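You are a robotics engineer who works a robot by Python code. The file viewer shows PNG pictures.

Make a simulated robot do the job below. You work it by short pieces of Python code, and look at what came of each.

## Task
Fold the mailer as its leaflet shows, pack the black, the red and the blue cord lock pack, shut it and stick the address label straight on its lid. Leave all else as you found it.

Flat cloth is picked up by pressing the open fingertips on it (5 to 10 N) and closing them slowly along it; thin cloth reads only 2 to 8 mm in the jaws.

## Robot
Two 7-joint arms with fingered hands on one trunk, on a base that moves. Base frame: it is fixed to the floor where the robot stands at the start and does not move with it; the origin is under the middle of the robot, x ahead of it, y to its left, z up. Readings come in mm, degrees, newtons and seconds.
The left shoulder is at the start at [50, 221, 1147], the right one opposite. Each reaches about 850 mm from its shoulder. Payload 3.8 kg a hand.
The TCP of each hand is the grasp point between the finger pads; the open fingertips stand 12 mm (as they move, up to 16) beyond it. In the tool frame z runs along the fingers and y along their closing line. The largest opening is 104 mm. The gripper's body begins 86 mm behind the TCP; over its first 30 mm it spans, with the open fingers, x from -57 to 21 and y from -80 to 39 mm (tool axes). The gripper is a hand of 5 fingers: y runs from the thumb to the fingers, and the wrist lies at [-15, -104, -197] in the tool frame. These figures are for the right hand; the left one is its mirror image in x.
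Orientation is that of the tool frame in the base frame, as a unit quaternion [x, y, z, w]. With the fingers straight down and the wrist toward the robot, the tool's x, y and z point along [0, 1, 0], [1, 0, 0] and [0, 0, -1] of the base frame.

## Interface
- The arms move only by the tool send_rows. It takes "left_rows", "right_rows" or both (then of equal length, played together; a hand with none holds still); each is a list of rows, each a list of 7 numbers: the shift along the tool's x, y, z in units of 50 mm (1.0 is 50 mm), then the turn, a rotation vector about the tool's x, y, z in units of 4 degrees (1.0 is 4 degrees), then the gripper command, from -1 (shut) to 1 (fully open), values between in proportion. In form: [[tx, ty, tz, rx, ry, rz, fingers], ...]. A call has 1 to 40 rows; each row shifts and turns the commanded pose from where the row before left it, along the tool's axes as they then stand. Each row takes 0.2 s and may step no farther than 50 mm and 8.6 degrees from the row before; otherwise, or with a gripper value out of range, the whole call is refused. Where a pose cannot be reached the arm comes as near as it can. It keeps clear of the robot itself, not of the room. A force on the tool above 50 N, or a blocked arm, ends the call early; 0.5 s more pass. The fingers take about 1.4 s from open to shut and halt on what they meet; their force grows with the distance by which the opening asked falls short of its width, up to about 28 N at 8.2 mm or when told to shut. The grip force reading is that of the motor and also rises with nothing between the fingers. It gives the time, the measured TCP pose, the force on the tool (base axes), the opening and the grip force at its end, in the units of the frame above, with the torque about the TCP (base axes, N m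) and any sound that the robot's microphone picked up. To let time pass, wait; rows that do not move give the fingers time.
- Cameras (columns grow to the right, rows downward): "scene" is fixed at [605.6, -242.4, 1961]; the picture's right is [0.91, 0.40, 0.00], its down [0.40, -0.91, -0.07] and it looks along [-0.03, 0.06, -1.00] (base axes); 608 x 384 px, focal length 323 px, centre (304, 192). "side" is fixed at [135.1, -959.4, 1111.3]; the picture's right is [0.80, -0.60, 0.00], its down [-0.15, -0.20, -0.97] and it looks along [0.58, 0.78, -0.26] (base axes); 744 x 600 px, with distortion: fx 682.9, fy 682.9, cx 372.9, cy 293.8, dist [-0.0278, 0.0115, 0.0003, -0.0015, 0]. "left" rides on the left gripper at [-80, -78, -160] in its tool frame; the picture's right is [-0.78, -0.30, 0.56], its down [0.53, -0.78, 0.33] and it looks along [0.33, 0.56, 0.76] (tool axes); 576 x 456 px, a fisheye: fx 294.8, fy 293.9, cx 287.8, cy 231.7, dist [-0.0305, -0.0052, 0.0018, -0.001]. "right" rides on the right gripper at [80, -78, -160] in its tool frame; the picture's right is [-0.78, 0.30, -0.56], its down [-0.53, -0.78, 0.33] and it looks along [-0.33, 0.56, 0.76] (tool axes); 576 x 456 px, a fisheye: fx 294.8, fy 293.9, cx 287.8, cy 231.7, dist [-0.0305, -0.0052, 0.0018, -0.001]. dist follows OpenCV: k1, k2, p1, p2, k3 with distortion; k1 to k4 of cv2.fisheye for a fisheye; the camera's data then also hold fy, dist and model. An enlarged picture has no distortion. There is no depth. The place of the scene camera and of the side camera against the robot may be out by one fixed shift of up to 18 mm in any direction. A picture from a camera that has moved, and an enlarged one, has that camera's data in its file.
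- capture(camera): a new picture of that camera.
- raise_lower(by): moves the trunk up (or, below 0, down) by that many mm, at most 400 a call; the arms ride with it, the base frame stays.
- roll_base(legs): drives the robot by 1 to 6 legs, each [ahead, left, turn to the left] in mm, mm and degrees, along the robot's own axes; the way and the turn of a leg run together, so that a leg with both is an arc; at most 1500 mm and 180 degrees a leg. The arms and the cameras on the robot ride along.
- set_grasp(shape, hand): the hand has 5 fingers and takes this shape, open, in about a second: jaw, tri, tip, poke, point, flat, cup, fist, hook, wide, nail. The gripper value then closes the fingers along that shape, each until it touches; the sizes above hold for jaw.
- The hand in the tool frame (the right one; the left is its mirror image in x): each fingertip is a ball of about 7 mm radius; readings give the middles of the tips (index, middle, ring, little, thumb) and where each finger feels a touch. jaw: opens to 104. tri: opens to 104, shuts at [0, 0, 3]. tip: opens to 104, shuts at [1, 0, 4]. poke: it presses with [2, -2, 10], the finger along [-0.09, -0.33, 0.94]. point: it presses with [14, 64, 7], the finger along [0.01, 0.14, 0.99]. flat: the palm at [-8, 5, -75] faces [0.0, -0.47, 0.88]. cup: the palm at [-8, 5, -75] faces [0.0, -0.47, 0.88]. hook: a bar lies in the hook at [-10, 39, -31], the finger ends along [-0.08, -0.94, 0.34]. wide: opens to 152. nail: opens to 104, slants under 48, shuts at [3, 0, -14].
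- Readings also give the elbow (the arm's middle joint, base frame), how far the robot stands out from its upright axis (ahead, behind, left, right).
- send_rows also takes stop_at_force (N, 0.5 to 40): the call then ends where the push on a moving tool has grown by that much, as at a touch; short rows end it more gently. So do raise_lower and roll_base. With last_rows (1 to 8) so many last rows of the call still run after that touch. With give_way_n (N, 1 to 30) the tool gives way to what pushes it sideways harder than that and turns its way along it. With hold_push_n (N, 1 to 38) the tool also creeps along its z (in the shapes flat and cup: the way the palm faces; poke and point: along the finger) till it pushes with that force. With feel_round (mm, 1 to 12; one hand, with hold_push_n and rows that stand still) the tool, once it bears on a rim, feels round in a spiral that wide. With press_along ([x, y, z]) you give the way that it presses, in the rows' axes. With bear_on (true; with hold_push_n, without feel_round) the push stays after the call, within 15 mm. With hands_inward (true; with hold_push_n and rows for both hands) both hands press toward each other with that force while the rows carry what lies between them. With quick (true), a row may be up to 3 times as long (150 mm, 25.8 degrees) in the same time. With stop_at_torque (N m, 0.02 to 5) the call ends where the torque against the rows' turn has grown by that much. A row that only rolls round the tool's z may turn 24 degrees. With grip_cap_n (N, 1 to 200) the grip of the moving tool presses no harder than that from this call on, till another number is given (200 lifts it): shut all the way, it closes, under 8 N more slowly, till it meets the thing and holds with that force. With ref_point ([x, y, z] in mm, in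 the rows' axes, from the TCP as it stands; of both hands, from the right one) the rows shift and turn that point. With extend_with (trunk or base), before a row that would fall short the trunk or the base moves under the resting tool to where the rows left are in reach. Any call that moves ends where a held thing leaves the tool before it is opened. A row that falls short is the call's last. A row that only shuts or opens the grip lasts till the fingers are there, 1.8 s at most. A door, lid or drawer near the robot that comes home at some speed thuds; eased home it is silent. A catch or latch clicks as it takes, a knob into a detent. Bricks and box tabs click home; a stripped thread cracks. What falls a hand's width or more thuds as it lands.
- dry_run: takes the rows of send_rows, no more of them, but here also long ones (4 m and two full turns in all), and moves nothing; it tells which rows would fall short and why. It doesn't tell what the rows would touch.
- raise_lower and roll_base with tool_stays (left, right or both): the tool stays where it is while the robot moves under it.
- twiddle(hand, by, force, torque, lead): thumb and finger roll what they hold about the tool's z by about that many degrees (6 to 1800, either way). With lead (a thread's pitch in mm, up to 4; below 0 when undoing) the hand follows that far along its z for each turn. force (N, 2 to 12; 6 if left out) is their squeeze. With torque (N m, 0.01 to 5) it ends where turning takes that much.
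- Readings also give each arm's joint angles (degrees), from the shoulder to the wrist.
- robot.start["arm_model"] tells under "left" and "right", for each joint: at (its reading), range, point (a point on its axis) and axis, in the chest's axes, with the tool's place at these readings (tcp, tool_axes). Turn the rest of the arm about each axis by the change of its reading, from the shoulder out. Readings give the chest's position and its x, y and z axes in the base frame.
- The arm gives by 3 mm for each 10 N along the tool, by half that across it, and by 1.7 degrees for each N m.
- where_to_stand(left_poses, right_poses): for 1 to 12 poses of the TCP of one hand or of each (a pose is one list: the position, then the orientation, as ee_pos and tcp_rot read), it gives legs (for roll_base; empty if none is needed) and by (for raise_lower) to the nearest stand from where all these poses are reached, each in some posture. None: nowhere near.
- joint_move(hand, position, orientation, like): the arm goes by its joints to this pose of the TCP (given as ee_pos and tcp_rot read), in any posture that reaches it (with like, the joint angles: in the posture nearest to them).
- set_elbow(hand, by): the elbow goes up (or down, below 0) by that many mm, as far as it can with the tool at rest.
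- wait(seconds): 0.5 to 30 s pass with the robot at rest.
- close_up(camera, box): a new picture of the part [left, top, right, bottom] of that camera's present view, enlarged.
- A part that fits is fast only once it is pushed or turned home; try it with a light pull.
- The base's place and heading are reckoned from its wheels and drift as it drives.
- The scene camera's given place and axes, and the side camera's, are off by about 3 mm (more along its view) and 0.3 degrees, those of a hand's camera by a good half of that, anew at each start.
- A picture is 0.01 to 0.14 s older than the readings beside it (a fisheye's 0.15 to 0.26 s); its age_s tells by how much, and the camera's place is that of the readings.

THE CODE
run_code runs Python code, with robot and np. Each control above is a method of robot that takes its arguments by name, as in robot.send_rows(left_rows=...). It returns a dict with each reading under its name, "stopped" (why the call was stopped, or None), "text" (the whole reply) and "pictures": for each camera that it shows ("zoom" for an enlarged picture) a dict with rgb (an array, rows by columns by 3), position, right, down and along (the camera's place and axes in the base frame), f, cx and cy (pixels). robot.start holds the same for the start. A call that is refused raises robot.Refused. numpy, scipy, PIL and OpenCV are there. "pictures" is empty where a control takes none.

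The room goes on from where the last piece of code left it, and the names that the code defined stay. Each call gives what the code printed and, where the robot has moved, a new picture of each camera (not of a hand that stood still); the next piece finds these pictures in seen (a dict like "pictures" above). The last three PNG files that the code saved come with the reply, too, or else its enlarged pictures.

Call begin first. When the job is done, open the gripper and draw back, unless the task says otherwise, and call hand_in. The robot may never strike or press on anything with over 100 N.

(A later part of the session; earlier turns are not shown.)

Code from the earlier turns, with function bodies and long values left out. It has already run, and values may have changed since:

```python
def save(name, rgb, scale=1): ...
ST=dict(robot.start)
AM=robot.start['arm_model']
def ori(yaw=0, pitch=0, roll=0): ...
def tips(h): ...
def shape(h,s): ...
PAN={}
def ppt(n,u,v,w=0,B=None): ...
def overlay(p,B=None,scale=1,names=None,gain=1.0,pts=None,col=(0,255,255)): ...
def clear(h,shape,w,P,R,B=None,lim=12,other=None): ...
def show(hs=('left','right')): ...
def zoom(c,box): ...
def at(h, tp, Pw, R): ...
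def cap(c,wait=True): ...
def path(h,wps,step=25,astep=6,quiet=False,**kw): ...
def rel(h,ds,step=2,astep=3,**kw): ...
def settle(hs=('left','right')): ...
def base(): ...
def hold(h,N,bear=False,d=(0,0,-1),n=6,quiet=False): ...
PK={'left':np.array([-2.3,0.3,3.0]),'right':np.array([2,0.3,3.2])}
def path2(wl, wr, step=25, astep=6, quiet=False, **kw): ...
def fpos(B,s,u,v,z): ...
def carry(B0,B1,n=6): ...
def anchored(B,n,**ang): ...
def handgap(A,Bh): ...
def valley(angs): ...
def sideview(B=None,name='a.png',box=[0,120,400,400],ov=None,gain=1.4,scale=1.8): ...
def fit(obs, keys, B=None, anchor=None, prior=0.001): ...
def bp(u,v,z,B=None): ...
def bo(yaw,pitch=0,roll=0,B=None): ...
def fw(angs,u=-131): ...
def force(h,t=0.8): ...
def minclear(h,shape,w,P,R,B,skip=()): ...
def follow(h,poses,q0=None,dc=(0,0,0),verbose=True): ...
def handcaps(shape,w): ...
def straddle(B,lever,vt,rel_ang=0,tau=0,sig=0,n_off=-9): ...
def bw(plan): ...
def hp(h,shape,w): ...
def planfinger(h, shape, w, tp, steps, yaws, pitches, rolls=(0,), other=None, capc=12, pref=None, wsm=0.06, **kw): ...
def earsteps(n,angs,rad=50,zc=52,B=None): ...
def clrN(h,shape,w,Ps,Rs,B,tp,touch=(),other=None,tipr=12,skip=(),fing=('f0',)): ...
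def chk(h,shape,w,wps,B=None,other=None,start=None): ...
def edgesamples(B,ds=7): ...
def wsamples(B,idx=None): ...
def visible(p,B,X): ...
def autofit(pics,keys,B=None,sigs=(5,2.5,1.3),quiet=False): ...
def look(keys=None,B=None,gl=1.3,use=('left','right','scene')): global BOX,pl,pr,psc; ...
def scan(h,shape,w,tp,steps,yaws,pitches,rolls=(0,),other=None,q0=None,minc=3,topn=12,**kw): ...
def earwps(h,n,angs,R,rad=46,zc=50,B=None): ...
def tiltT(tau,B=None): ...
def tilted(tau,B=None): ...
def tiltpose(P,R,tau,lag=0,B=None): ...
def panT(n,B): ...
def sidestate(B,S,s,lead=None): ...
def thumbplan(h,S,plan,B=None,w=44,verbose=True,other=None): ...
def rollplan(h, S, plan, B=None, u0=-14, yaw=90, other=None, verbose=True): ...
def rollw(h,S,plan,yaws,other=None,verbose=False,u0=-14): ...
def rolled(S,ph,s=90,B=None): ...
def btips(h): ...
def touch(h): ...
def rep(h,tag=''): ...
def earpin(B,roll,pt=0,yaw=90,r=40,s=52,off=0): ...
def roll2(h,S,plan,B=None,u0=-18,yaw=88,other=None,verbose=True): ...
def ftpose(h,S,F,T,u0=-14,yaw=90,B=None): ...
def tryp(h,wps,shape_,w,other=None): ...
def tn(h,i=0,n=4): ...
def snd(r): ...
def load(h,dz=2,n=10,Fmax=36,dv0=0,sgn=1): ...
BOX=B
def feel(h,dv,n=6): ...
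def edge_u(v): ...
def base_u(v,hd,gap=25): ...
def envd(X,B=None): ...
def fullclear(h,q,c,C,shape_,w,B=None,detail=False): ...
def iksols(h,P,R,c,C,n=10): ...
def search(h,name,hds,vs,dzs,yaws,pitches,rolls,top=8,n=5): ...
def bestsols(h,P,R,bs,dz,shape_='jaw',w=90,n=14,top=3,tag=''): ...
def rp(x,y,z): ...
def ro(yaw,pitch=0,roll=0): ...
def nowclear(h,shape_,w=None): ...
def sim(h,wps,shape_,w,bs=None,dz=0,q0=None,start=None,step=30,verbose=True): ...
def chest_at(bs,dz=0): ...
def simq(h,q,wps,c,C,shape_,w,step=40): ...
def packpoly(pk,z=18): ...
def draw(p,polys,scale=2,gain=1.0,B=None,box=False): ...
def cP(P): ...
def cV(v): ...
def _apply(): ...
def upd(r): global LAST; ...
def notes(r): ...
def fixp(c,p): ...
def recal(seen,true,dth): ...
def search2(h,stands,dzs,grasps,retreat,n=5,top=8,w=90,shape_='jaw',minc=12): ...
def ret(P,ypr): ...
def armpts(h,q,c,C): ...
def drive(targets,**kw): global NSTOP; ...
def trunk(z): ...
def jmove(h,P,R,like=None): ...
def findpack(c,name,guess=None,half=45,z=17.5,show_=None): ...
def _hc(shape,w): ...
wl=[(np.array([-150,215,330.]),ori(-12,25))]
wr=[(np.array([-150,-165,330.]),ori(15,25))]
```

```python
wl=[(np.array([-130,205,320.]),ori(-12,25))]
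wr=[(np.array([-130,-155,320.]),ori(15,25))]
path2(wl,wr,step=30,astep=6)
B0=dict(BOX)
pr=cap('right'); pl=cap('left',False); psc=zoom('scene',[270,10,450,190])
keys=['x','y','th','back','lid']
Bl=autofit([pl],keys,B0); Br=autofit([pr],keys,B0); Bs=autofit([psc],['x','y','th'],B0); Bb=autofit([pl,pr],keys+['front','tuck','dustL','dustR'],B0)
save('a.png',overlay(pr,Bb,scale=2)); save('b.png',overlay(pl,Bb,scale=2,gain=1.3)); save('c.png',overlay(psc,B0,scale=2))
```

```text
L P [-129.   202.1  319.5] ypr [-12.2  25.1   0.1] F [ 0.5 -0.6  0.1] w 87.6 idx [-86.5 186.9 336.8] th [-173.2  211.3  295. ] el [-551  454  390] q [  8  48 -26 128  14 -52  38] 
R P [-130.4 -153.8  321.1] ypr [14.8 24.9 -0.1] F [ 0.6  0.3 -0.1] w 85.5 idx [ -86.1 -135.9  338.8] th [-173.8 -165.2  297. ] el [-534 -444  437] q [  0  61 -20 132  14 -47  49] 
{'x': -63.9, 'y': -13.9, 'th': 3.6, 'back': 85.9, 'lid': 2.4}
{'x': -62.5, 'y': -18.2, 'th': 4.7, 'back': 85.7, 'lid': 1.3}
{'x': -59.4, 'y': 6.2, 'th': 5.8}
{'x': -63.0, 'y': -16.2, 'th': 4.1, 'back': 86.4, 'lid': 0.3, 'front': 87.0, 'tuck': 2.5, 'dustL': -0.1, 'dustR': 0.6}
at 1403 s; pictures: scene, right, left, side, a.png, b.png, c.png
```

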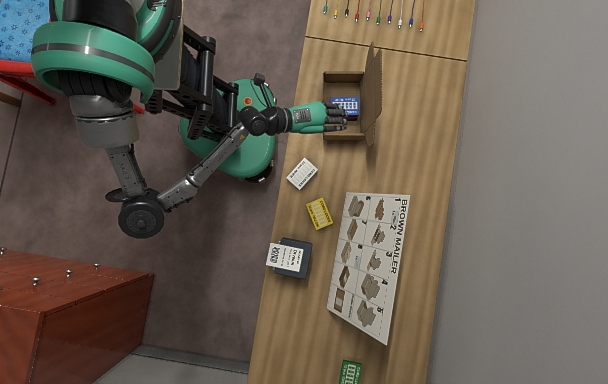

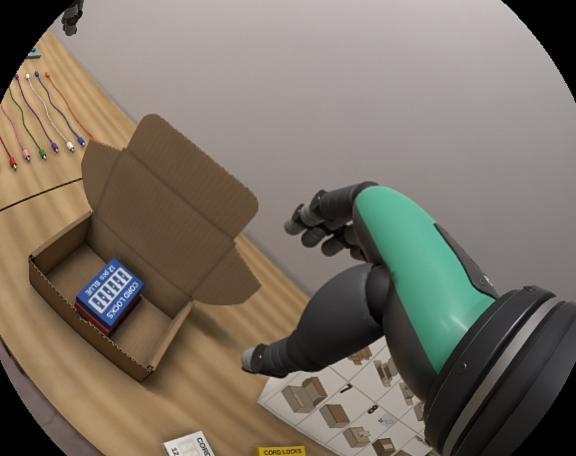

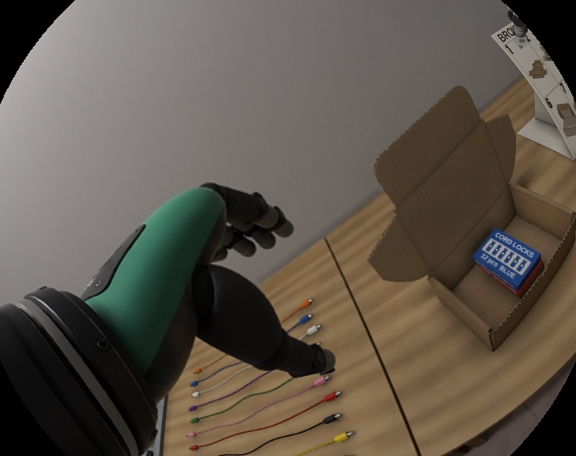

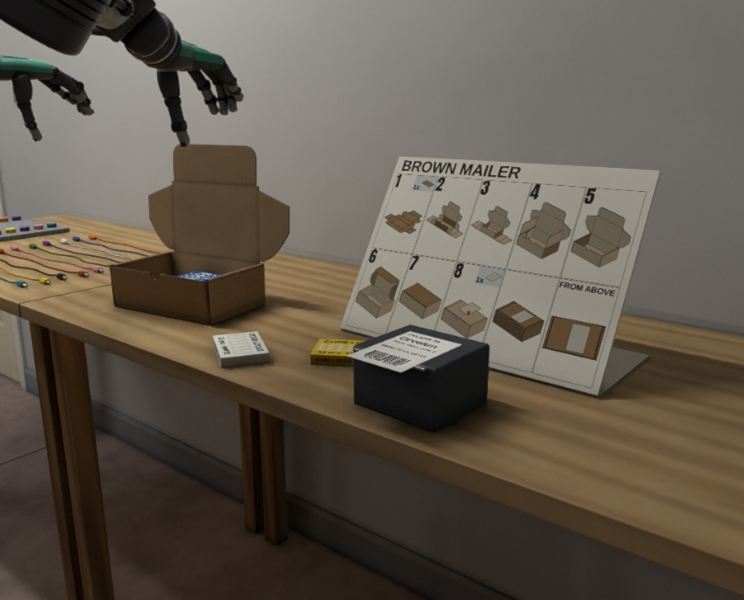

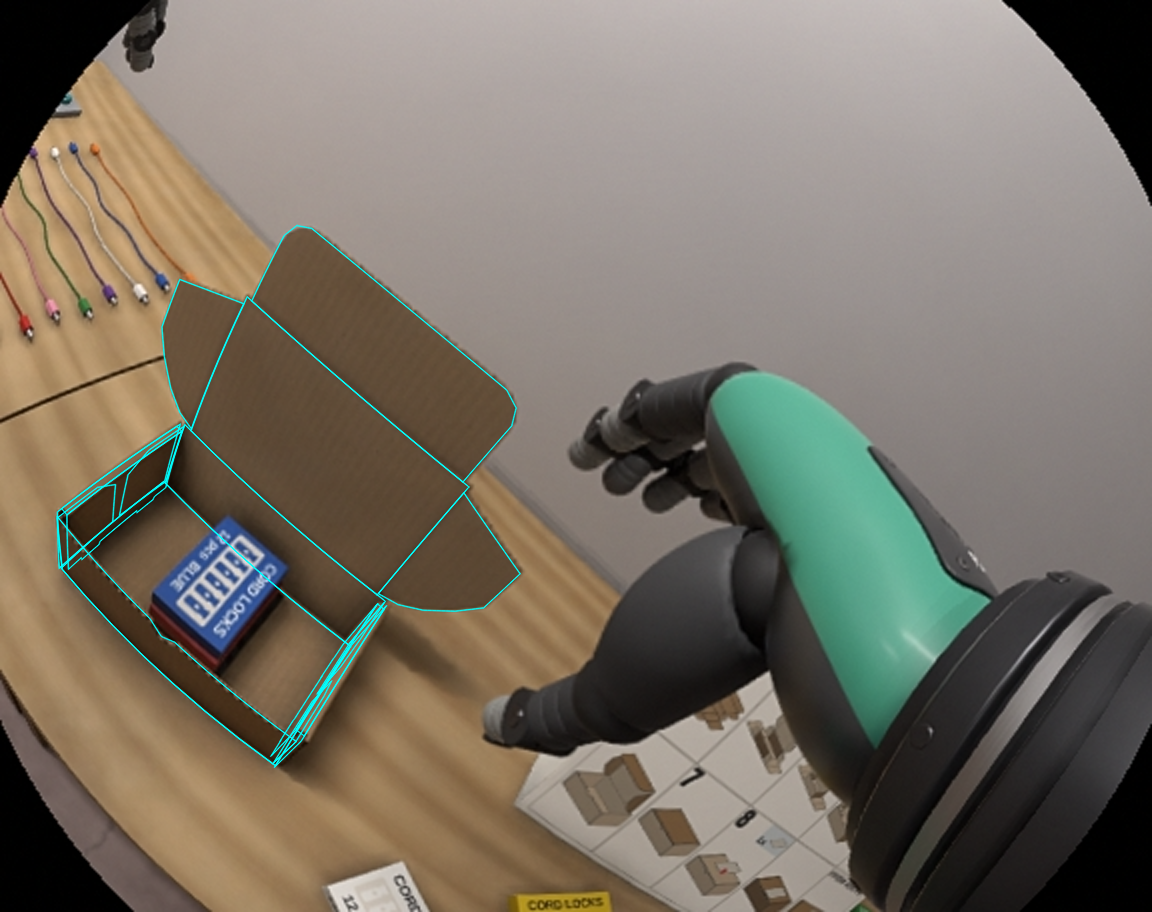

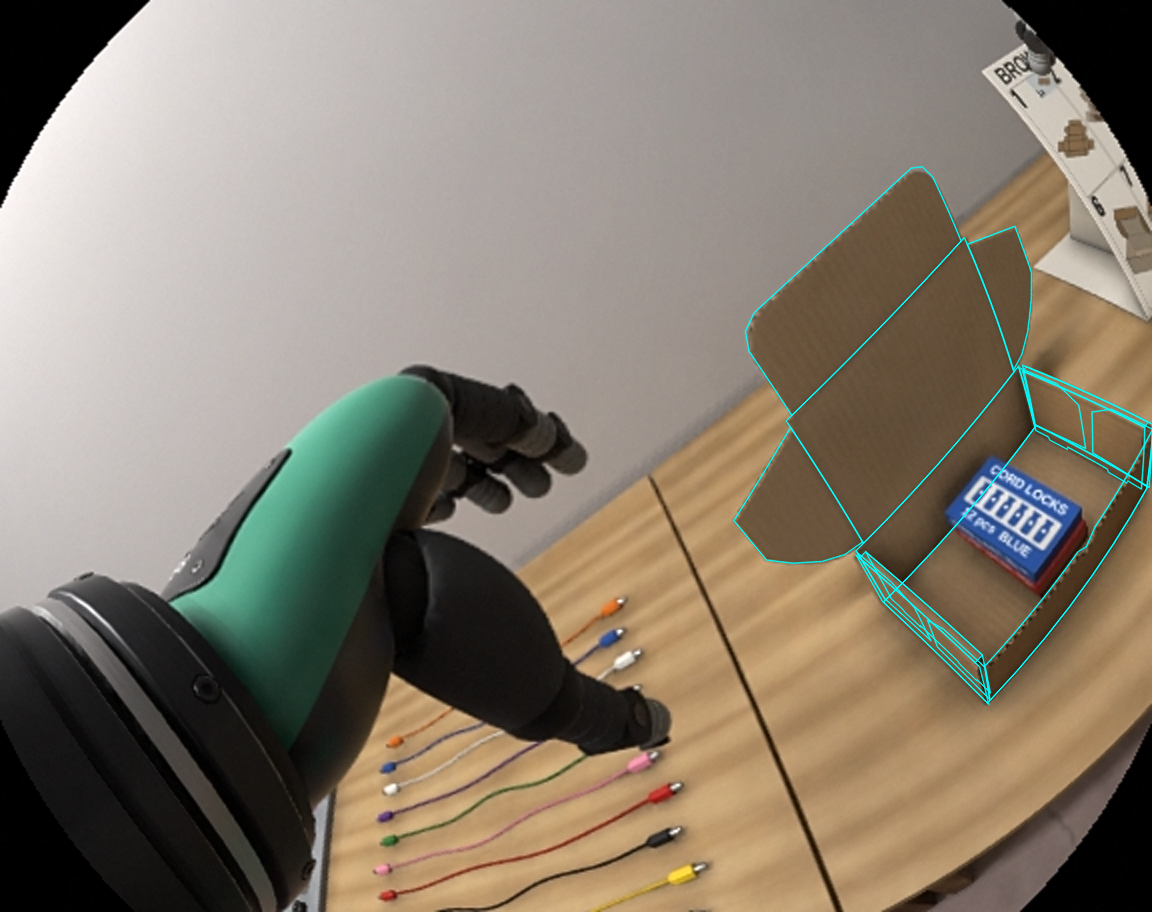

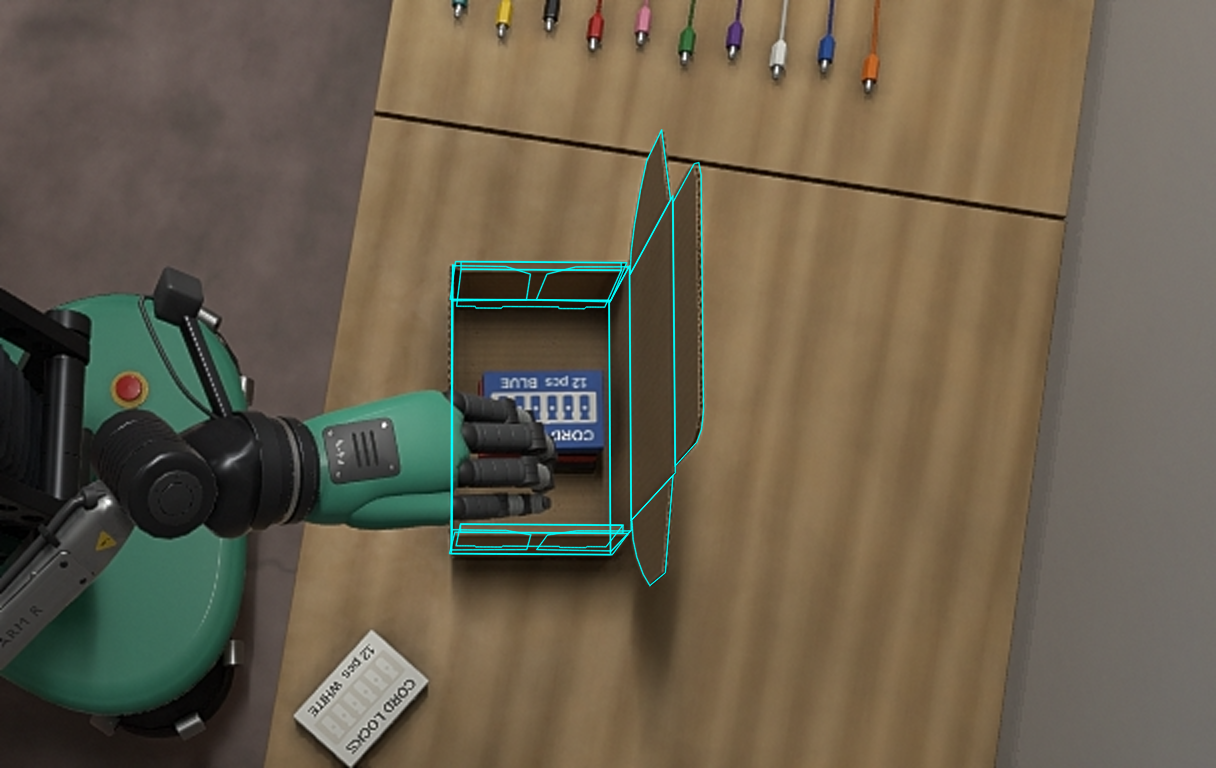

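```python
recal(np.array([-63.2,-15.5]),np.array([-58.5,8.0]),1.7)
BOX.update(back=86.4,front=87.0,lid=0.5,tuck=1.5,dustL=0,dustR=0)
print([ (n,ppt(n,247,s*160,0,{**BOX,n:60}).round()) for n,s in(('dustL',1),('dustR',-1))], ppt('tuck',340,0,0,{**BOX,'tuck':60}).round(), ppt('lid',276,0,0,{**BOX,'lid':60}).round(),ppt('lid',200,0,10).round(),ppt('lid',200,0,0).round())
print(AM['left']['range'])
```

```text
corr {'th': 2.55, 't': array([ 4.  , -0.66,  0.  ])} (array([-596.4,   32.3]), 4.8, array([-622.,   30.,  590.]))
[('dustL', array([-43., 141., 182.])), ('dustR', array([ -16., -119.,  182.]))] [-31.  11. 244.] [-95.   4. 149.] [  8.  15. 133.] [ 18.  16. 133.]
[[-66.0, 170.0], [-23.0, 147.0], [-147.0, 147.0], [2.0, 144.0], [-164.0, 164.0], [-115.0, 115.0], [-172.0, 172.0]]
at 1403 s; pictures: none, as the robot has not moved
```

```python
def dstep(side,phi,hh=85,d=52,lid=None,off=8.5,B=None):
    s=1 if side=='L' else -1; n='dust'+side
    B={**(B or BOX),n:phi}
    if lid is not None: B['lid']=lid
    return ppt(n,143.42+hh,s*(102+d),-off,B),B,(n,)
print('hold left')
scan('left','poke',0,PK['left'],[(bp(-5,0,62),{**BOX,'dustR':a,'lid':l},()) for a,l in((0,0),(60,12),(112,12))],[-45,-30,-15,0],[20,28,35,45],[-25,-15,0,15],topn=10)
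print('fold right')
st=[dstep('R',a,lid=l) for a,l in((0,0),(20,8),(45,10),(70,6),(90,3),(112,0))]
scan('right','poke',0,PK['right'],st,[0,20,40,55,70,85],[10,25,40,55],[0,15,30,45],topn=14)
```

```text
hold left
[-45.  20.   0.] clr 21.2 lid:f3 step 1 ikerr 0.0 margin 35 [ 39  12 -73  55  34  -9  11] elz 347
[-45.  28. -15.] clr 19.8 front:t step 0 ikerr 0.0 margin 35 [ 48  12 -97  45  43  15  37] elz 353
[-30.  20. -25.] clr 19.5 front:t step 0 ikerr 0.0 margin 36 [ 41  13 -79  51  51   0  29] elz 339
[-30.  20. -15.] clr 18.8 front:t step 0 ikerr 0.0 margin 33 [ 30  10 -59  56  21 -11  31] elz 334
[-45.  20.  15.] clr 17.9 front:t step 0 ikerr 0.0 margin 31 [ 29   8 -60  60  -4 -17  21] elz 336
[-30.  20.   0.] clr 16.9 front:t step 0 ikerr 0.0 margin 28 [ 25   5 -53  60  -9 -21  39] elz 327
[-45.  28.   0.] clr 15.8 front:t step 0 ikerr 0.0 margin 35 [ 34  12 -69  54  18   1  22] elz 341
[-45.  35. -25.] clr 15.4 sideL:link step 0 ikerr 0.0 margin 30 [ 44   7 -92  32  33  30  52] elz 352
[-45.  28. -25.] clr 15.1 lid:palm step 1 ikerr 0.0 margin 30 [  51    7 -107   34   39   26   59] elz 358
[ 0. 20.  0.] clr 13.8 front:t step 0 ikerr 0.0 margin 18 [ 26  -5 -58  53 -40 -48  84] elz 313
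fold right
[55. 55. 45.] clr 10.9 dustR:t step 0 ikerr 65.1 margin 3 [ 51  20 -93   5  24  76  96] elz 396
[40. 55. 45.] clr 10.5 dustR:t step 1 ikerr 25.3 margin 3 [ 48  18 -83   5  27  66  89] elz 382
[55. 55. 30.] clr 9.6 dustR:t step 0 ikerr 59.8 margin 6 [ 52  29 -90  22  22  69  78] elz 396
[40. 55. 30.] clr 8.8 dustR:t step 1 ikerr 18.7 margin 3 [ 48  18 -76   5  20  66  75] elz 387
[55. 55. 15.] clr 8.4 dustR:f1 step 0 ikerr 52.0 margin 3 [ 50  29 -84  22  16  69  64] elz 399
[20. 55. 45.] clr 8.2 dustR:f0 step 0 ikerr 0.0 margin 40 [ 27  26 -40  42  17  36  68] elz 330
[40. 40. 45.] clr 7.8 dustR:t step 0 ikerr 26.8 margin 20 [ 55  31 -97  28  24  53  95] elz 412
[20. 40. 45.] clr 7.1 dustR:t step 1 ikerr 0.0 margin 40 [ 46  36 -82  42  37  36  78] elz 393
[ 0. 40. 45.] clr 6.8 dustR:t step 2 ikerr 0.0 margin 37 [ 16  23 -22  63  10   9  63] elz 305
[40. 40. 30.] clr 6.8 dustR:t step 0 ikerr 23.1 margin 3 [ 54  19 -96   5  21  63  87] elz 409
[55. 40. 45.] clr 6.5 dustR:f1 step 5 ikerr 69.3 margin 8 [ 50  18 -17  10 115 -75 -73] elz 389
[20. 40. 30.] clr 5.8 dustR:t step 1 ikerr 0.0 margin 51 [ 42  40 -72  53  34  25  60] elz 379
[55. 40. 15.] clr 5.8 dustR:f1 step 5 ikerr 34.3 margin 22 [  59   31 -100   27   16   60   71] elz 423
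[40. 25. 45.] clr 5.7 dustR:f1 step 5 ikerr 62.8 margin 20 [ 47  21 -24  22 111 -69 -59] elz 379
at 1403 s; pictures: none, as the robot has not moved
```

```python
print(base_u(28,5,60))
wl=[(np.array([-130,215,400.]),ori(-12,25))]
wr=[(np.array([-130,-165,400.]),ori(15,25))]
path2(wl,wr,step=30,astep=6,quiet=True)
trunk(500)
drive([(-535,32,None)])
show()
print(nowclear('left','jaw'),nowclear('right','jaw'))
st=[dstep('R',a,lid=l) for a,l in((0,0),(20,8),(45,10),(70,6),(90,3),(112,0))]
print('point'); scan('right','point',0,(14,62,1.5),st,[0,20,40,55],[-10,5,20,35],[0,15,30,45],topn=8)
print('tip'); scan('right','tip',104,(1,59,3.5),st,[0,20,40,55],[-10,5,20,35],[0,15,30,45],topn=8)
print('poke'); scan('right','poke',0,PK['right'],st,[0,20,40,55],[25,40,55,70],[0,15,30,45],topn=8)
```

```text
-450.91787747708497
(array([-596.4,   32.3]), 4.8, array([-613.,   30.,  501.])) [-351.0, 106.0]
(array([-532.2,   31.4]), 4.2, array([-555.,   30.,  500.]))
L P [-70.4 212.4 311. ] ypr [-12.2  25.1   0.1] F [ 0.4  0.2 -0.2] w 87.6 idx [-27.9 197.1 328.3] th [-114.6  221.7  286.5] el [-464  451  296] q [ 17  43 -19 134  24 -66  30] 
R P [ -71.3 -166.3  310.8] ypr [14.7 25.  -0.1] F [-0.   0.6 -0.2] w 85.5 idx [ -27.  -148.5  328.6] th [-114.7 -177.6  286.7] el [-472 -438  352] q [ -7  60   4 141  31 -57  38] 
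(102.1, 'box:f0') (101.7, 'box:f0')
point
[55. 20. 30.] clr 10.8 dustR:f0 step 0 ikerr 0.0 margin 34 [ 42  34 -23  45 104 -81 -60] elz 284
[40.  5. 45.] clr 10.1 dustR:t step 0 ikerr 0.0 margin 30 [ 46  34 -27  42 101 -85 -40] elz 299
[40. 20. 45.] clr 9.9 dustR:f0 step 0 ikerr 0.0 margin 43 [ 28  35 -14  59 106 -72 -40] elz 255
[55.  5. 30.] clr 9.0 dustR:t step 0 ikerr 0.0 margin 27 [ 57  31 -36  33  97 -88 -58] elz 332
[20.  5. 45.] clr 8.9 dustR:f0 step 0 ikerr 0.0 margin 46 [ 22  43 -17  76 100 -61 -17] elz 276
[40.  5. 30.] clr 8.6 dustR:t step 0 ikerr 0.0 margin 41 [ 39  42 -28  63  97 -74 -37] elz 312
[ 55. -10.   0.] clr 8.4 dustR:t step 0 ikerr 0.0 margin 41 [ 51  46 -45  77  77 -74 -40] elz 368
[ 20. -10.  15.] clr 8.2 dustR:t step 1 ikerr 0.0 margin 37 [ 39  50 -37  88  73 -69   1] elz 353
tip
[ 40. -10.  30.] clr 14.2 dustR:f0 step 0 ikerr 0.0 margin 30 [ 54  38 -42  54  93 -85 -33] elz 358
[55.  5. 30.] clr 13.0 dustR:f0 step 0 ikerr 0.0 margin 28 [ 54  34 -36  42  98 -87 -53] elz 333
[40.  5. 45.] clr 13.0 dustR:f0 step 0 ikerr 0.0 margin 31 [ 44  36 -27  48 102 -84 -37] elz 300
[ 20. -10.  45.] clr 12.9 dustR:f0 step 0 ikerr 0.0 margin 37 [ 40  41 -28  63  98 -78 -15] elz 315
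[ 55. -10.  30.] clr 12.4 dustR:f0 step 5 ikerr 0.2 margin 14 [ 71  22 -49  16  90 -95 -60] elz 366
[ 55. -10.  15.] clr 11.9 dustR:f0 step 5 ikerr 0.0 margin 32 [ 58  40 -48  60  88 -83 -44] elz 368
[ 20. -10.  30.] clr 11.5 dustR:f0 step 0 ikerr 0.0 margin 44 [ 39  47 -33  78  88 -71  -6] elz 344
[ 40. -10.  15.] clr 11.2 dustR:f0 step 0 ikerr 0.0 margin 39 [ 49  45 -42  74  83 -76 -24] elz 365
poke
[55. 70. 45.] clr 11.7 dustR:t step 0 ikerr 0.0 margin 51 [ 40  44 -69  53  28  58  81] elz 316
[55. 55. 45.] clr 10.9 dustR:t step 0 ikerr 0.0 margin 35 [ 28  19   5  49 111 -72 -58] elz 220
[40. 55. 45.] clr 10.5 dustR:t step 1 ikerr 0.0 margin 54 [ 43  54 -76  70  36  41  74] elz 336
[55. 55. 30.] clr 9.6 dustR:t step 0 ikerr 0.0 margin 35 [ 26  20   3  53 112 -71 -71] elz 220
[55. 70. 30.] clr 9.5 dustR:f0 step 0 ikerr 0.0 margin 47 [ 40  42 -66  49  22  64  70] elz 311
[40. 70. 45.] clr 9.4 dustR:f0 step 0 ikerr 0.0 margin 55 [ 25  47 -54  70  40  43  60] elz 293
[40. 55. 30.] clr 8.8 dustR:t step 1 ikerr 0.0 margin 51 [ 41  55 -72  73  34  39  60] elz 337
[55. 55. 15.] clr 8.4 dustR:f1 step 0 ikerr 0.0 margin 55 [ 53  49 -83  57  19  57  63] elz 356
at 1408 s; pictures: scene, right, left, side
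```

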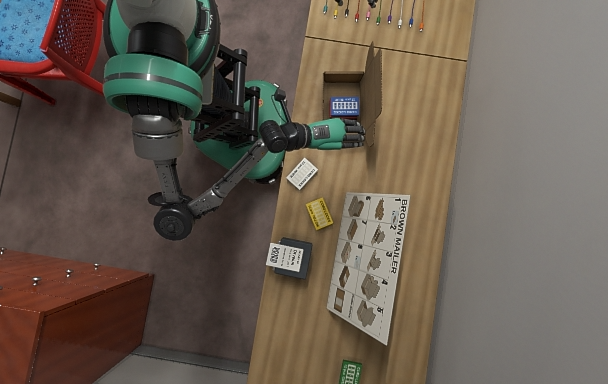

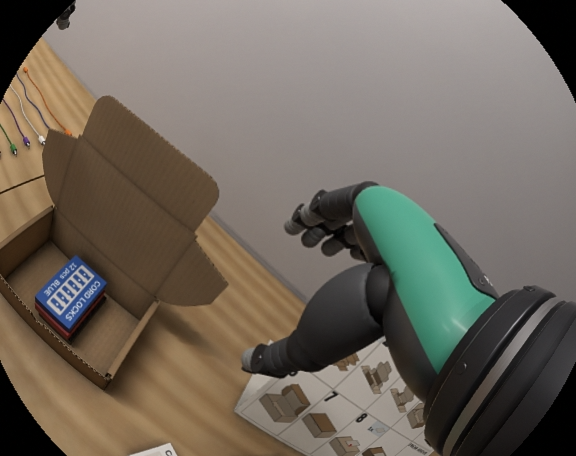

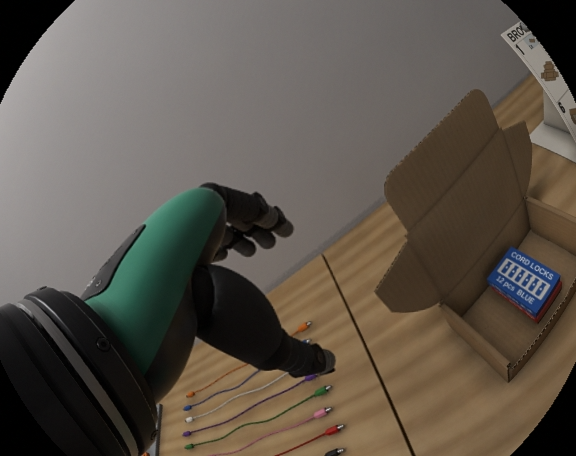

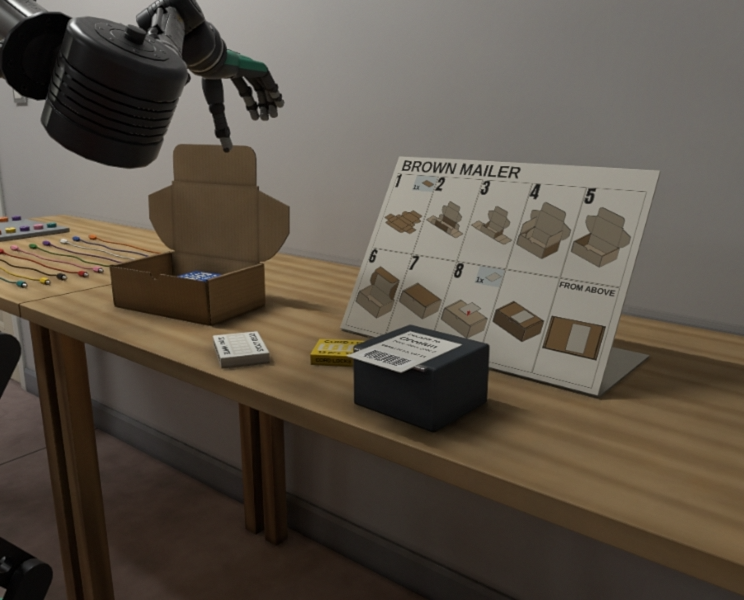

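```python
def refit(keys=('x','y','th'),true=None,B=None,use='lr'):
    global pr,pl
    pr=cap('right'); pl=cap('left',False); B=B or BOX
    out=[]
    for k,p in(('l',pl),('r',pr)):
        if k in use: out.append(autofit([p],list(keys),B))
    return out
bl,br=refit(('x','y','th','lid'))
TP={'right':np.array([1,59,3.5]),'left':np.array([-1,59,3.5])}
def table(h,shape_,w,tp,steps,oris,other=None,**kw):
    Rs=np.array([bo(*o) for o in oris])
    res=[clrN(h,shape_,w,np.array(Q)-Rs@np.array(tp),Rs,B,tp,t,other,**kw) for Q,B,t in steps]
    for i,o in enumerate(oris): print(o,' '.join(f'{r[0][i]:.0f}:{r[1][i]}' for r in res))
Rh=bo(-35,24,-5); Ph=at('left',PK['left'],bp(-8,0,62),Rh)
st=[dstep('R',a,hh=85,d=54,lid=l) for a,l in((0,0),(20,8),(45,10),(70,6),(90,3),(112,0))]
table('right','tip',104,TP['right'],st,[(20,0,30),(30,0,30),(30,10,35),(40,10,35),(20,15,30),(10,15,30),(0,20,30),(30,25,30)],other=('left','poke',0,Ph,Rh))
table('left','poke',0,PK['left'],[(bp(-8,0,62),{**BOX,'dustR':a,'lid':l},()) for a,l in((0,0),(60,12),(112,12))],[(-35,24,-5),(-45,22,-10),(-55,24,-10),(-60,30,-20)])
```

```text
{'x': -59.7, 'y': 8.3, 'th': 5.6, 'lid': 1.0}
{'x': -57.9, 'y': 5.7, 'th': 6.2, 'lid': 0.4}
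(20, 0, 30) 8:dustR:f0 14:dustR:f0 17:dustR:f0 19:dustR:f0 19:dustR:f0 19:dustR:f0
(30, 0, 30) 10:dustR:f0 15:dustR:f0 18:dustR:f0 19:dustR:f0 19:dustR:f0 18:dustR:f0
(30, 10, 35) 8:dustR:f0 14:dustR:f0 18:dustR:f0 20:dustR:f0 21:dustR:f0 21:dustR:f0
(40, 10, 35) 10:dustR:f0 16:dustR:f0 20:dustR:f0 21:dustR:f0 21:dustR:f0 20:dustR:f0
(20, 15, 30) 3:dustR:f0 10:dustR:f0 15:dustR:f0 18:dustR:f0 20:dustR:f0 21:dustR:f0
(10, 15, 30) 3:dustR:f0 7:dustR:f0 13:dustR:f0 16:dustR:f0 19:dustR:f0 21:dustR:f0
(0, 20, 30) 3:dustR:f0 3:dustR:f0 9:dustR:f0 14:dustR:f0 17:dustR:f0 21:dustR:f0
(30, 25, 30) 4:dustR:f0 10:dustR:f0 15:dustR:f0 19:dustR:f0 21:dustR:f0 23:dustR:f0
(-35, 24, -5) 13:front:t 13:front:t 13:front:t
(-45, 22, -10) 22:front:t 21:lid:palm 21:lid:palm
(-55, 24, -10) 23:lid:f3 15:lid:palm 15:lid:palm
(-60, 30, -20) 17:lid:palm 8:lid:palm 8:lid:palm
at 1409 s; pictures: scene, side
```

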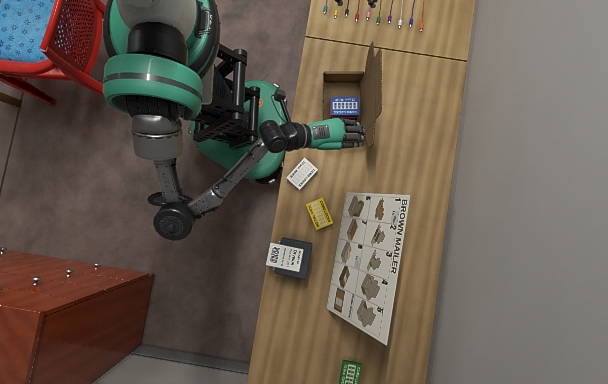

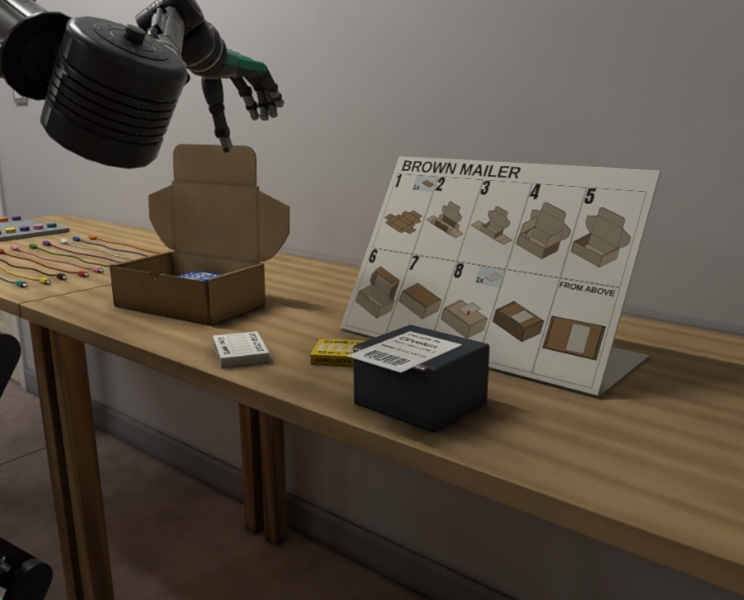

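```python
BOX.update(x=-58.8,y=7.3,th=5.9)
shape('left','poke'); shape('right','tip')
print(ST['right_fingertips'],ST['left_fingertips'][0])
TP['right']=np.array(ST['right_fingertips'][0])
Rr=bo(35,5,33)
Q=lambda **k: dstep('R',0,**k)[0]
wr=[(at('right',TP['right'],Q(hh=150,d=120,off=10),Rr),Rr),(at('right',TP['right'],Q(hh=90,d=95,off=24),Rr),Rr),(at('right',TP['right'],Q(hh=85,d=54,off=20),Rr),Rr)]
Rl=bo(-45,22,-10)
wl=[(at('left',PK['left'],bp(-30,60,230),Rl),Rl),(at('left',PK['left'],bp(-12,5,130),Rl),Rl),(at('left',PK['left'],bp(-8,0,76),Rl),Rl)]
chk('right','tip',104,wr); sim('right',wr,'tip',104); chk('left','poke',0,wl,other=('right','tip',104,*wr[-1])); sim('left',wl,'poke',0)
```

```text
[[0.0, 56.7, 2.9], [-9.2, -3.5, -46.6], [-24.9, -7.2, -52.5], [-37.1, -9.5, -57.6], [-0.8, -58.3, 2.5]] [-2.3, 0.9, 3.1]
clear [(23.2, 'leaflet:palm'), (7.6, 'leaflet:palm'), (11.5, 'dustR:f0')]
[  11. -240.  224.] (37.2, 'leaflet:palm') err 0.0 mg 10 [ 41  48 -23  65 100 -80 -30] el [-333. -385.  357.]
[  19. -214.  163.] (21.7, 'leaflet:palm') err 0.0 mg 37 [ 39  42 -25  59  97 -75 -35] el [-325. -360.  336.]
[  11. -174.  158.] (11.0, 'box:f0') err 0.0 mg 42 [ 36  41 -25  67  95 -72 -29] el [-334. -356.  323.]
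clear [(54.7, 'tuck:f3'), (33.9, 'lid:f3'), (27.0, 'lid:f3')]
[-94.  67. 232.] (55.3, 'box:f3') err 0.0 mg 11 [ 25  38 -40 121  43 -49  16] el [-429.  428.  287.]
[-71.  14. 132.] (33.4, 'box:f3') err 0.0 mg 27 [ 24  27 -49 103  34 -37  12] el [-420.  376.  257.]
[-66.   9.  78.] (26.5, 'box:f3') err 0.0 mg 46 [ 24  25 -53  94  35 -29   9] el [-420.  363.  251.]
at 1411 s; pictures: scene, right, left, side
```

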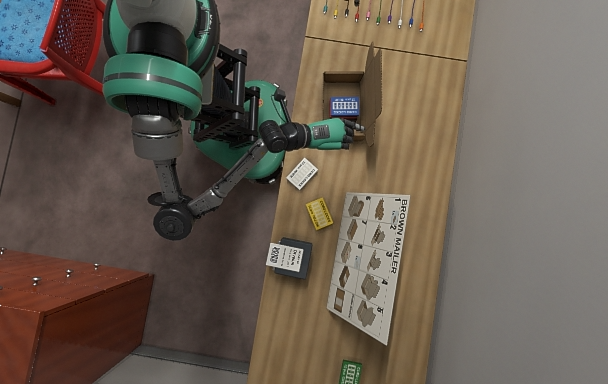

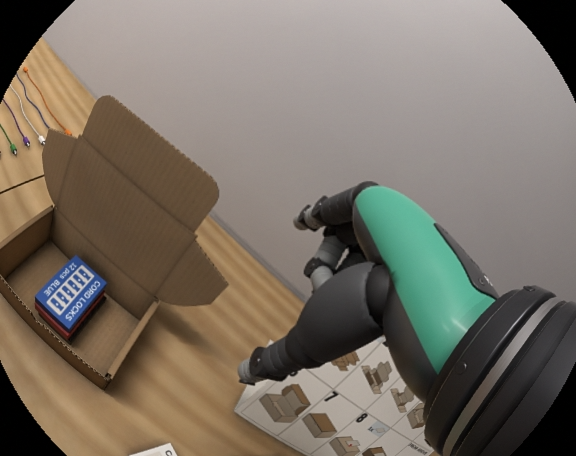

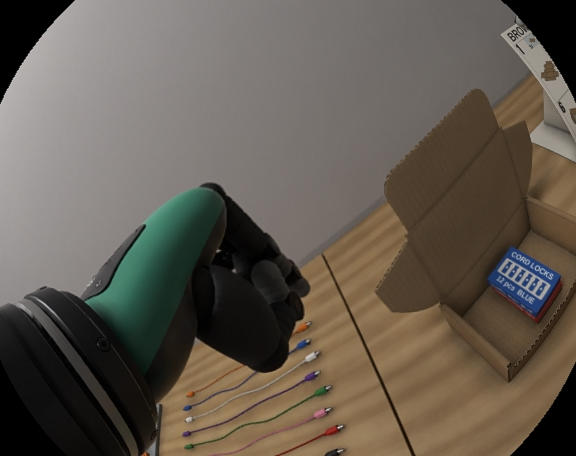

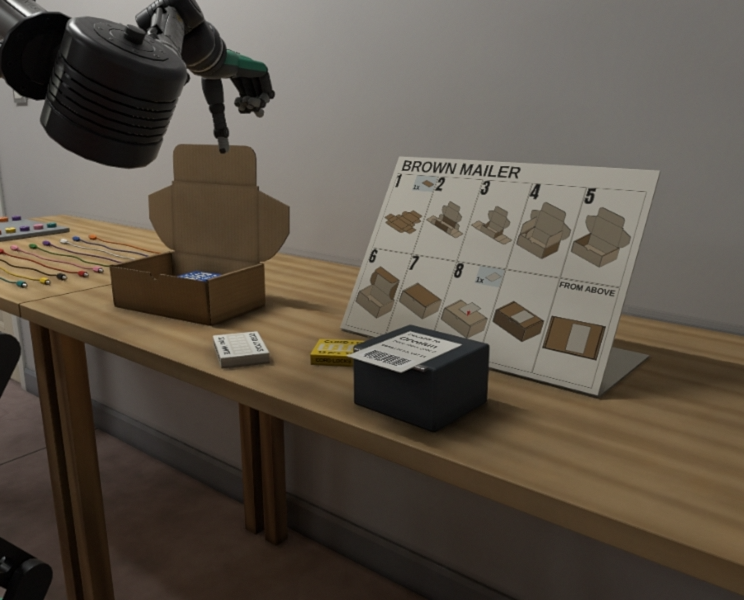

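```python
Rr=bo(33,2,28)
wr=[(at('right',TP['right'],Q(hh=185,d=66,off=0),Rr),Rr),(at('right',TP['right'],Q(hh=140,d=62,off=22),Rr),Rr),(at('right',TP['right'],Q(hh=86,d=54,off=22),Rr),Rr)]
c=chk('right','tip',104,wr); sim('right',wr,'tip',104)
for w_ in wr: print(clear('right','tip',104,*w_,lim=70))
```

```text
clear [(59.9, 'tuck:f0'), (30.8, 'dustR:f0'), (13.2, 'dustR:f0')]
[  -3. -187.  262.] (59.6, 'box:f0') err 0.0 mg 10 [ 40  52 -27  83  96 -74 -14] el [-342. -399.  368.]
[  17. -181.  216.] (30.3, 'box:f0') err 0.0 mg 42 [ 42  48 -30  75  95 -72 -20] el [-330. -380.  355.]
[  13. -174.  162.] (12.7, 'box:f0') err 0.0 mg 45 [ 38  44 -31  72  93 -68 -25] el [-335. -369.  336.]
{'tuck': ('f0', 60), 'dustR': ('f0', 67)}
{'lid': ('f0', 56), 'tuck': ('f0', 60), 'dustR': ('f0', 31), 'leaflet': ('palm', 59)}
{'lid': ('f0', 48), 'tuck': ('f0', 67), 'dustR': ('f0', 13), 'leaflet': ('palm', 49)}
at 1411 s; pictures: none, as the robot has not moved
```

```python
path('right',wr,step=20,astep=5)
path('left',wl,step=20,astep=5)
print(btips('left')[0],btips('right')[0])
pr=cap('right'); pl=cap('left',False)
save('a.png',overlay(pr,scale=1.5,pts=tips('right')[:1])); save('b.png',overlay(pl,scale=1.5,pts=tips('left')[:1],gain=1.3))
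```

```text
R P [  11.9 -174.2  162.6] ypr [38.7  2.  27.8] F [0.1 0.7 0.6] w 102.1 idx [  55.9 -138.4  161.8] th [ -36.4 -210.1  159. ] el [-336 -361  324] q [ 35  42 -25  72  89 -71 -25] 
L P [-63.8   9.7  78.4] ypr [-38.9  22.1 -10.1] F [ 0.4 -0.1  0. ] w 0.0 idx [-63.9   6.3  76.3] th [-77.6  20.8 116.5] el [-431  350  238] q [ 20  21 -47  93  36 -31   3] 
[-5.2 -0.4 76.3] [  99.5 -157.   161.9]
at 1420 s; pictures: scene, right, left, side, a.png, b.png
```

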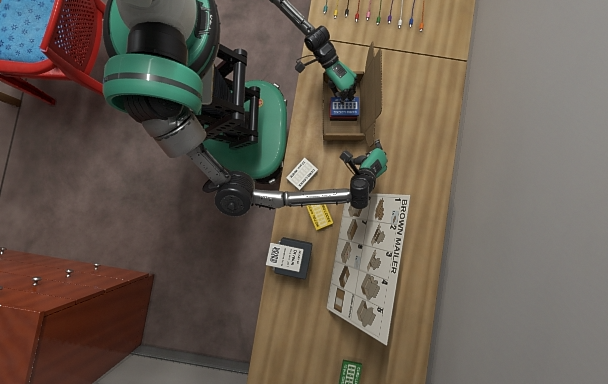

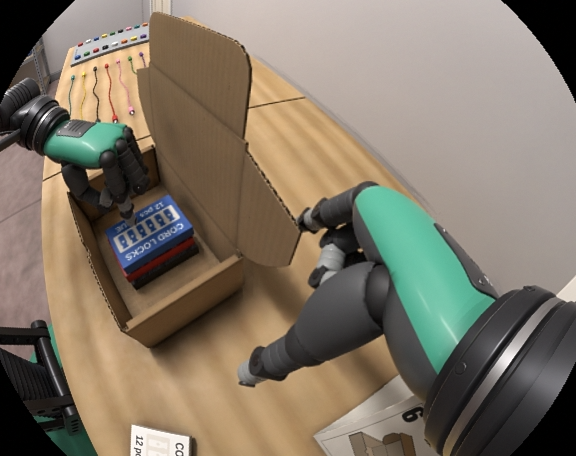

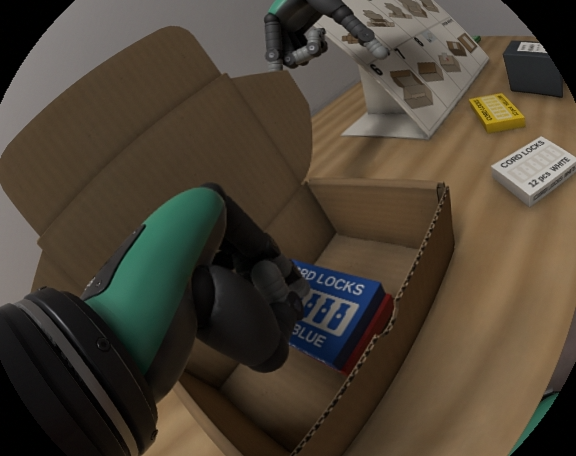

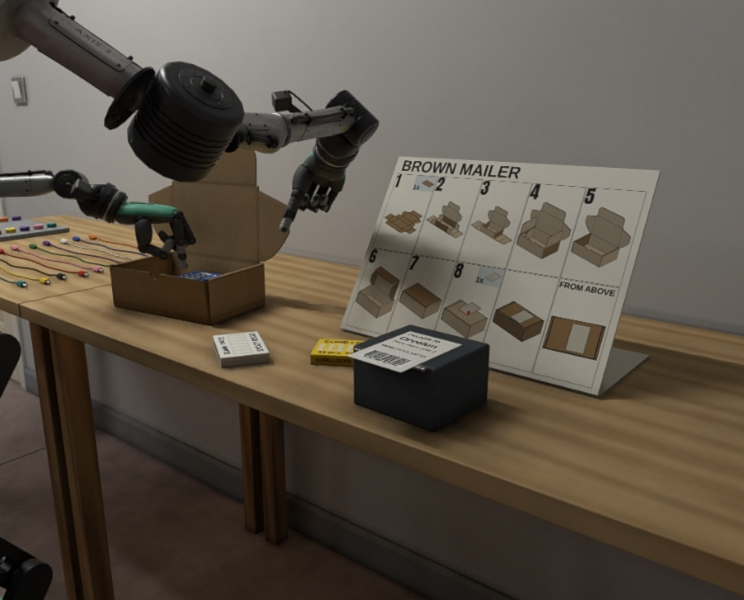

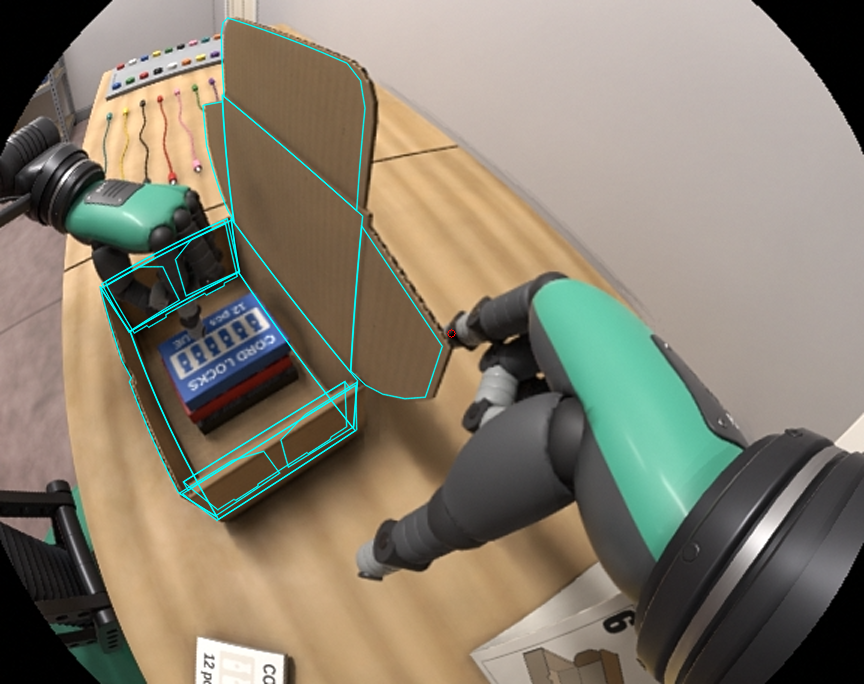

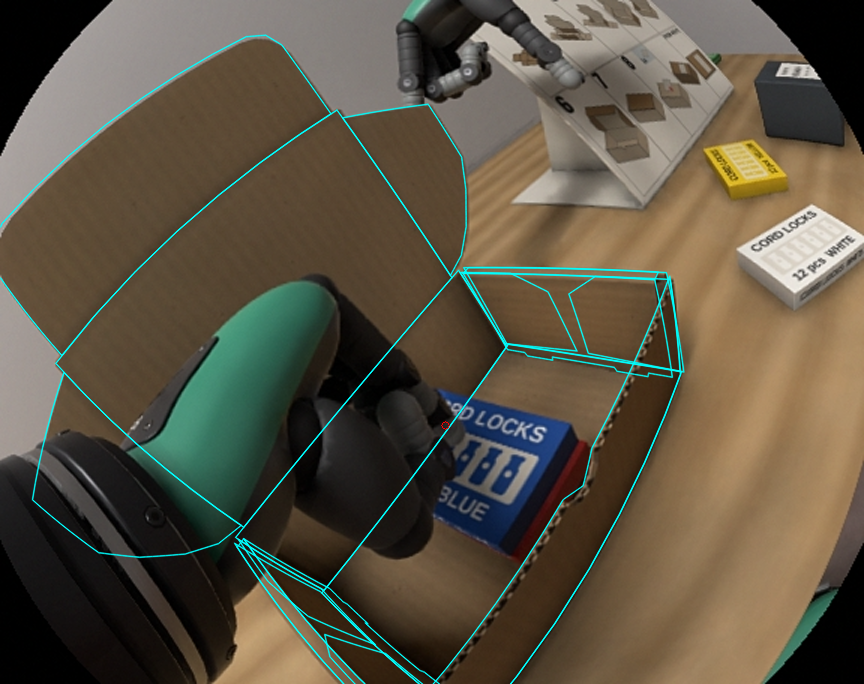

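```python
rel('left',[0,0,-22],step=2,stop_at_force=3)
hold('left',15,bear=True)
print(btips('left')[0])
def dpath(h,side,R,angs,hh=85,d=53,**kw):
    wps=[(at(h,TP[h],dstep(side,a,hh=hh,d=d,lid=l)[0],R),R) for a,l in angs]
    return path(h,wps,step=5,astep=3,**kw)
dpath('right','R',Rr,[(0,0),(5,5),(15,8),(30,9),(45,8),(55,7)],stop_at_force=8)
rep('right'); rep('left')
pr=cap('right'); pl=cap('left',False)
B=autofit([pl,pr],['x','y','th','lid','dustR','back'],{**BOX,'dustR':55,'lid':7})
save('a.png',overlay(pr,B,scale=1.5)); save('b.png',overlay(pl,B,scale=1.5,gain=1.3))
```

```text
> stopped in row 11 (left hand): the force on the tool changed by as much as was asked
L P [-66.    8.8  58.4] ypr [-38.9  22.2 -10.1] F [0.5 0.8 1.5] w 0.0 idx [-66.2   6.   55.6] th [-79.8  20.   96.5] el [-434  345  239] q [ 20  21 -48  90  36 -28   1] {'touch': [[0.7, 0.4, 8.8], None, None, None, None]}
L P [-64.2   7.1  57.1] ypr [-39.   22.9 -10.2] F [-1.9  2.6 14.3] w 0.0 idx [-64.3   4.3  54.4] th [-77.9  19.3  93.7] el [-432  345  235] q [ 20  21 -49  89  37 -27   1] {'touch': [[2.5, 3.0, 8.6], None, None, None, None]}
[-5.8 -2.4 54.4]
R P [ -59.8 -165.3  162.6] ypr [38.7  2.1 27.6] F [ 1.7 -1.4 -0.5] w 95.2 idx [ -22.1 -133.4  160.8] th [-108.1 -201.1  158.9] el [-401 -400  325] q [ 18  51 -19  93  90 -65 -17] {'touch': [[3.5, 47.3, 7.4], None, None, None, None]}
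 [ 2.6 -1.  -0.3] [[22.1, -142.8, 159.9], [-6.9, -199.8, 200.1], [-70.4, -202.3, 158.9]] w 96.5 gf 0.0 [True, False, False, False, False]
 [-1.7  1.3 14.3] [[-6.6, -1.6, 56.5], [-9.9, 27.2, 98.4], [-19.7, 13.7, 95.7]] w 0.0 gf 0.0 [True, False, False, False, False]
{'x': -58.3, 'y': 2.9, 'th': 6.5, 'lid': 11.2, 'dustR': 48.7, 'back': 89.7}
at 1432 s; pictures: scene, right, left, side, a.png, b.png
```

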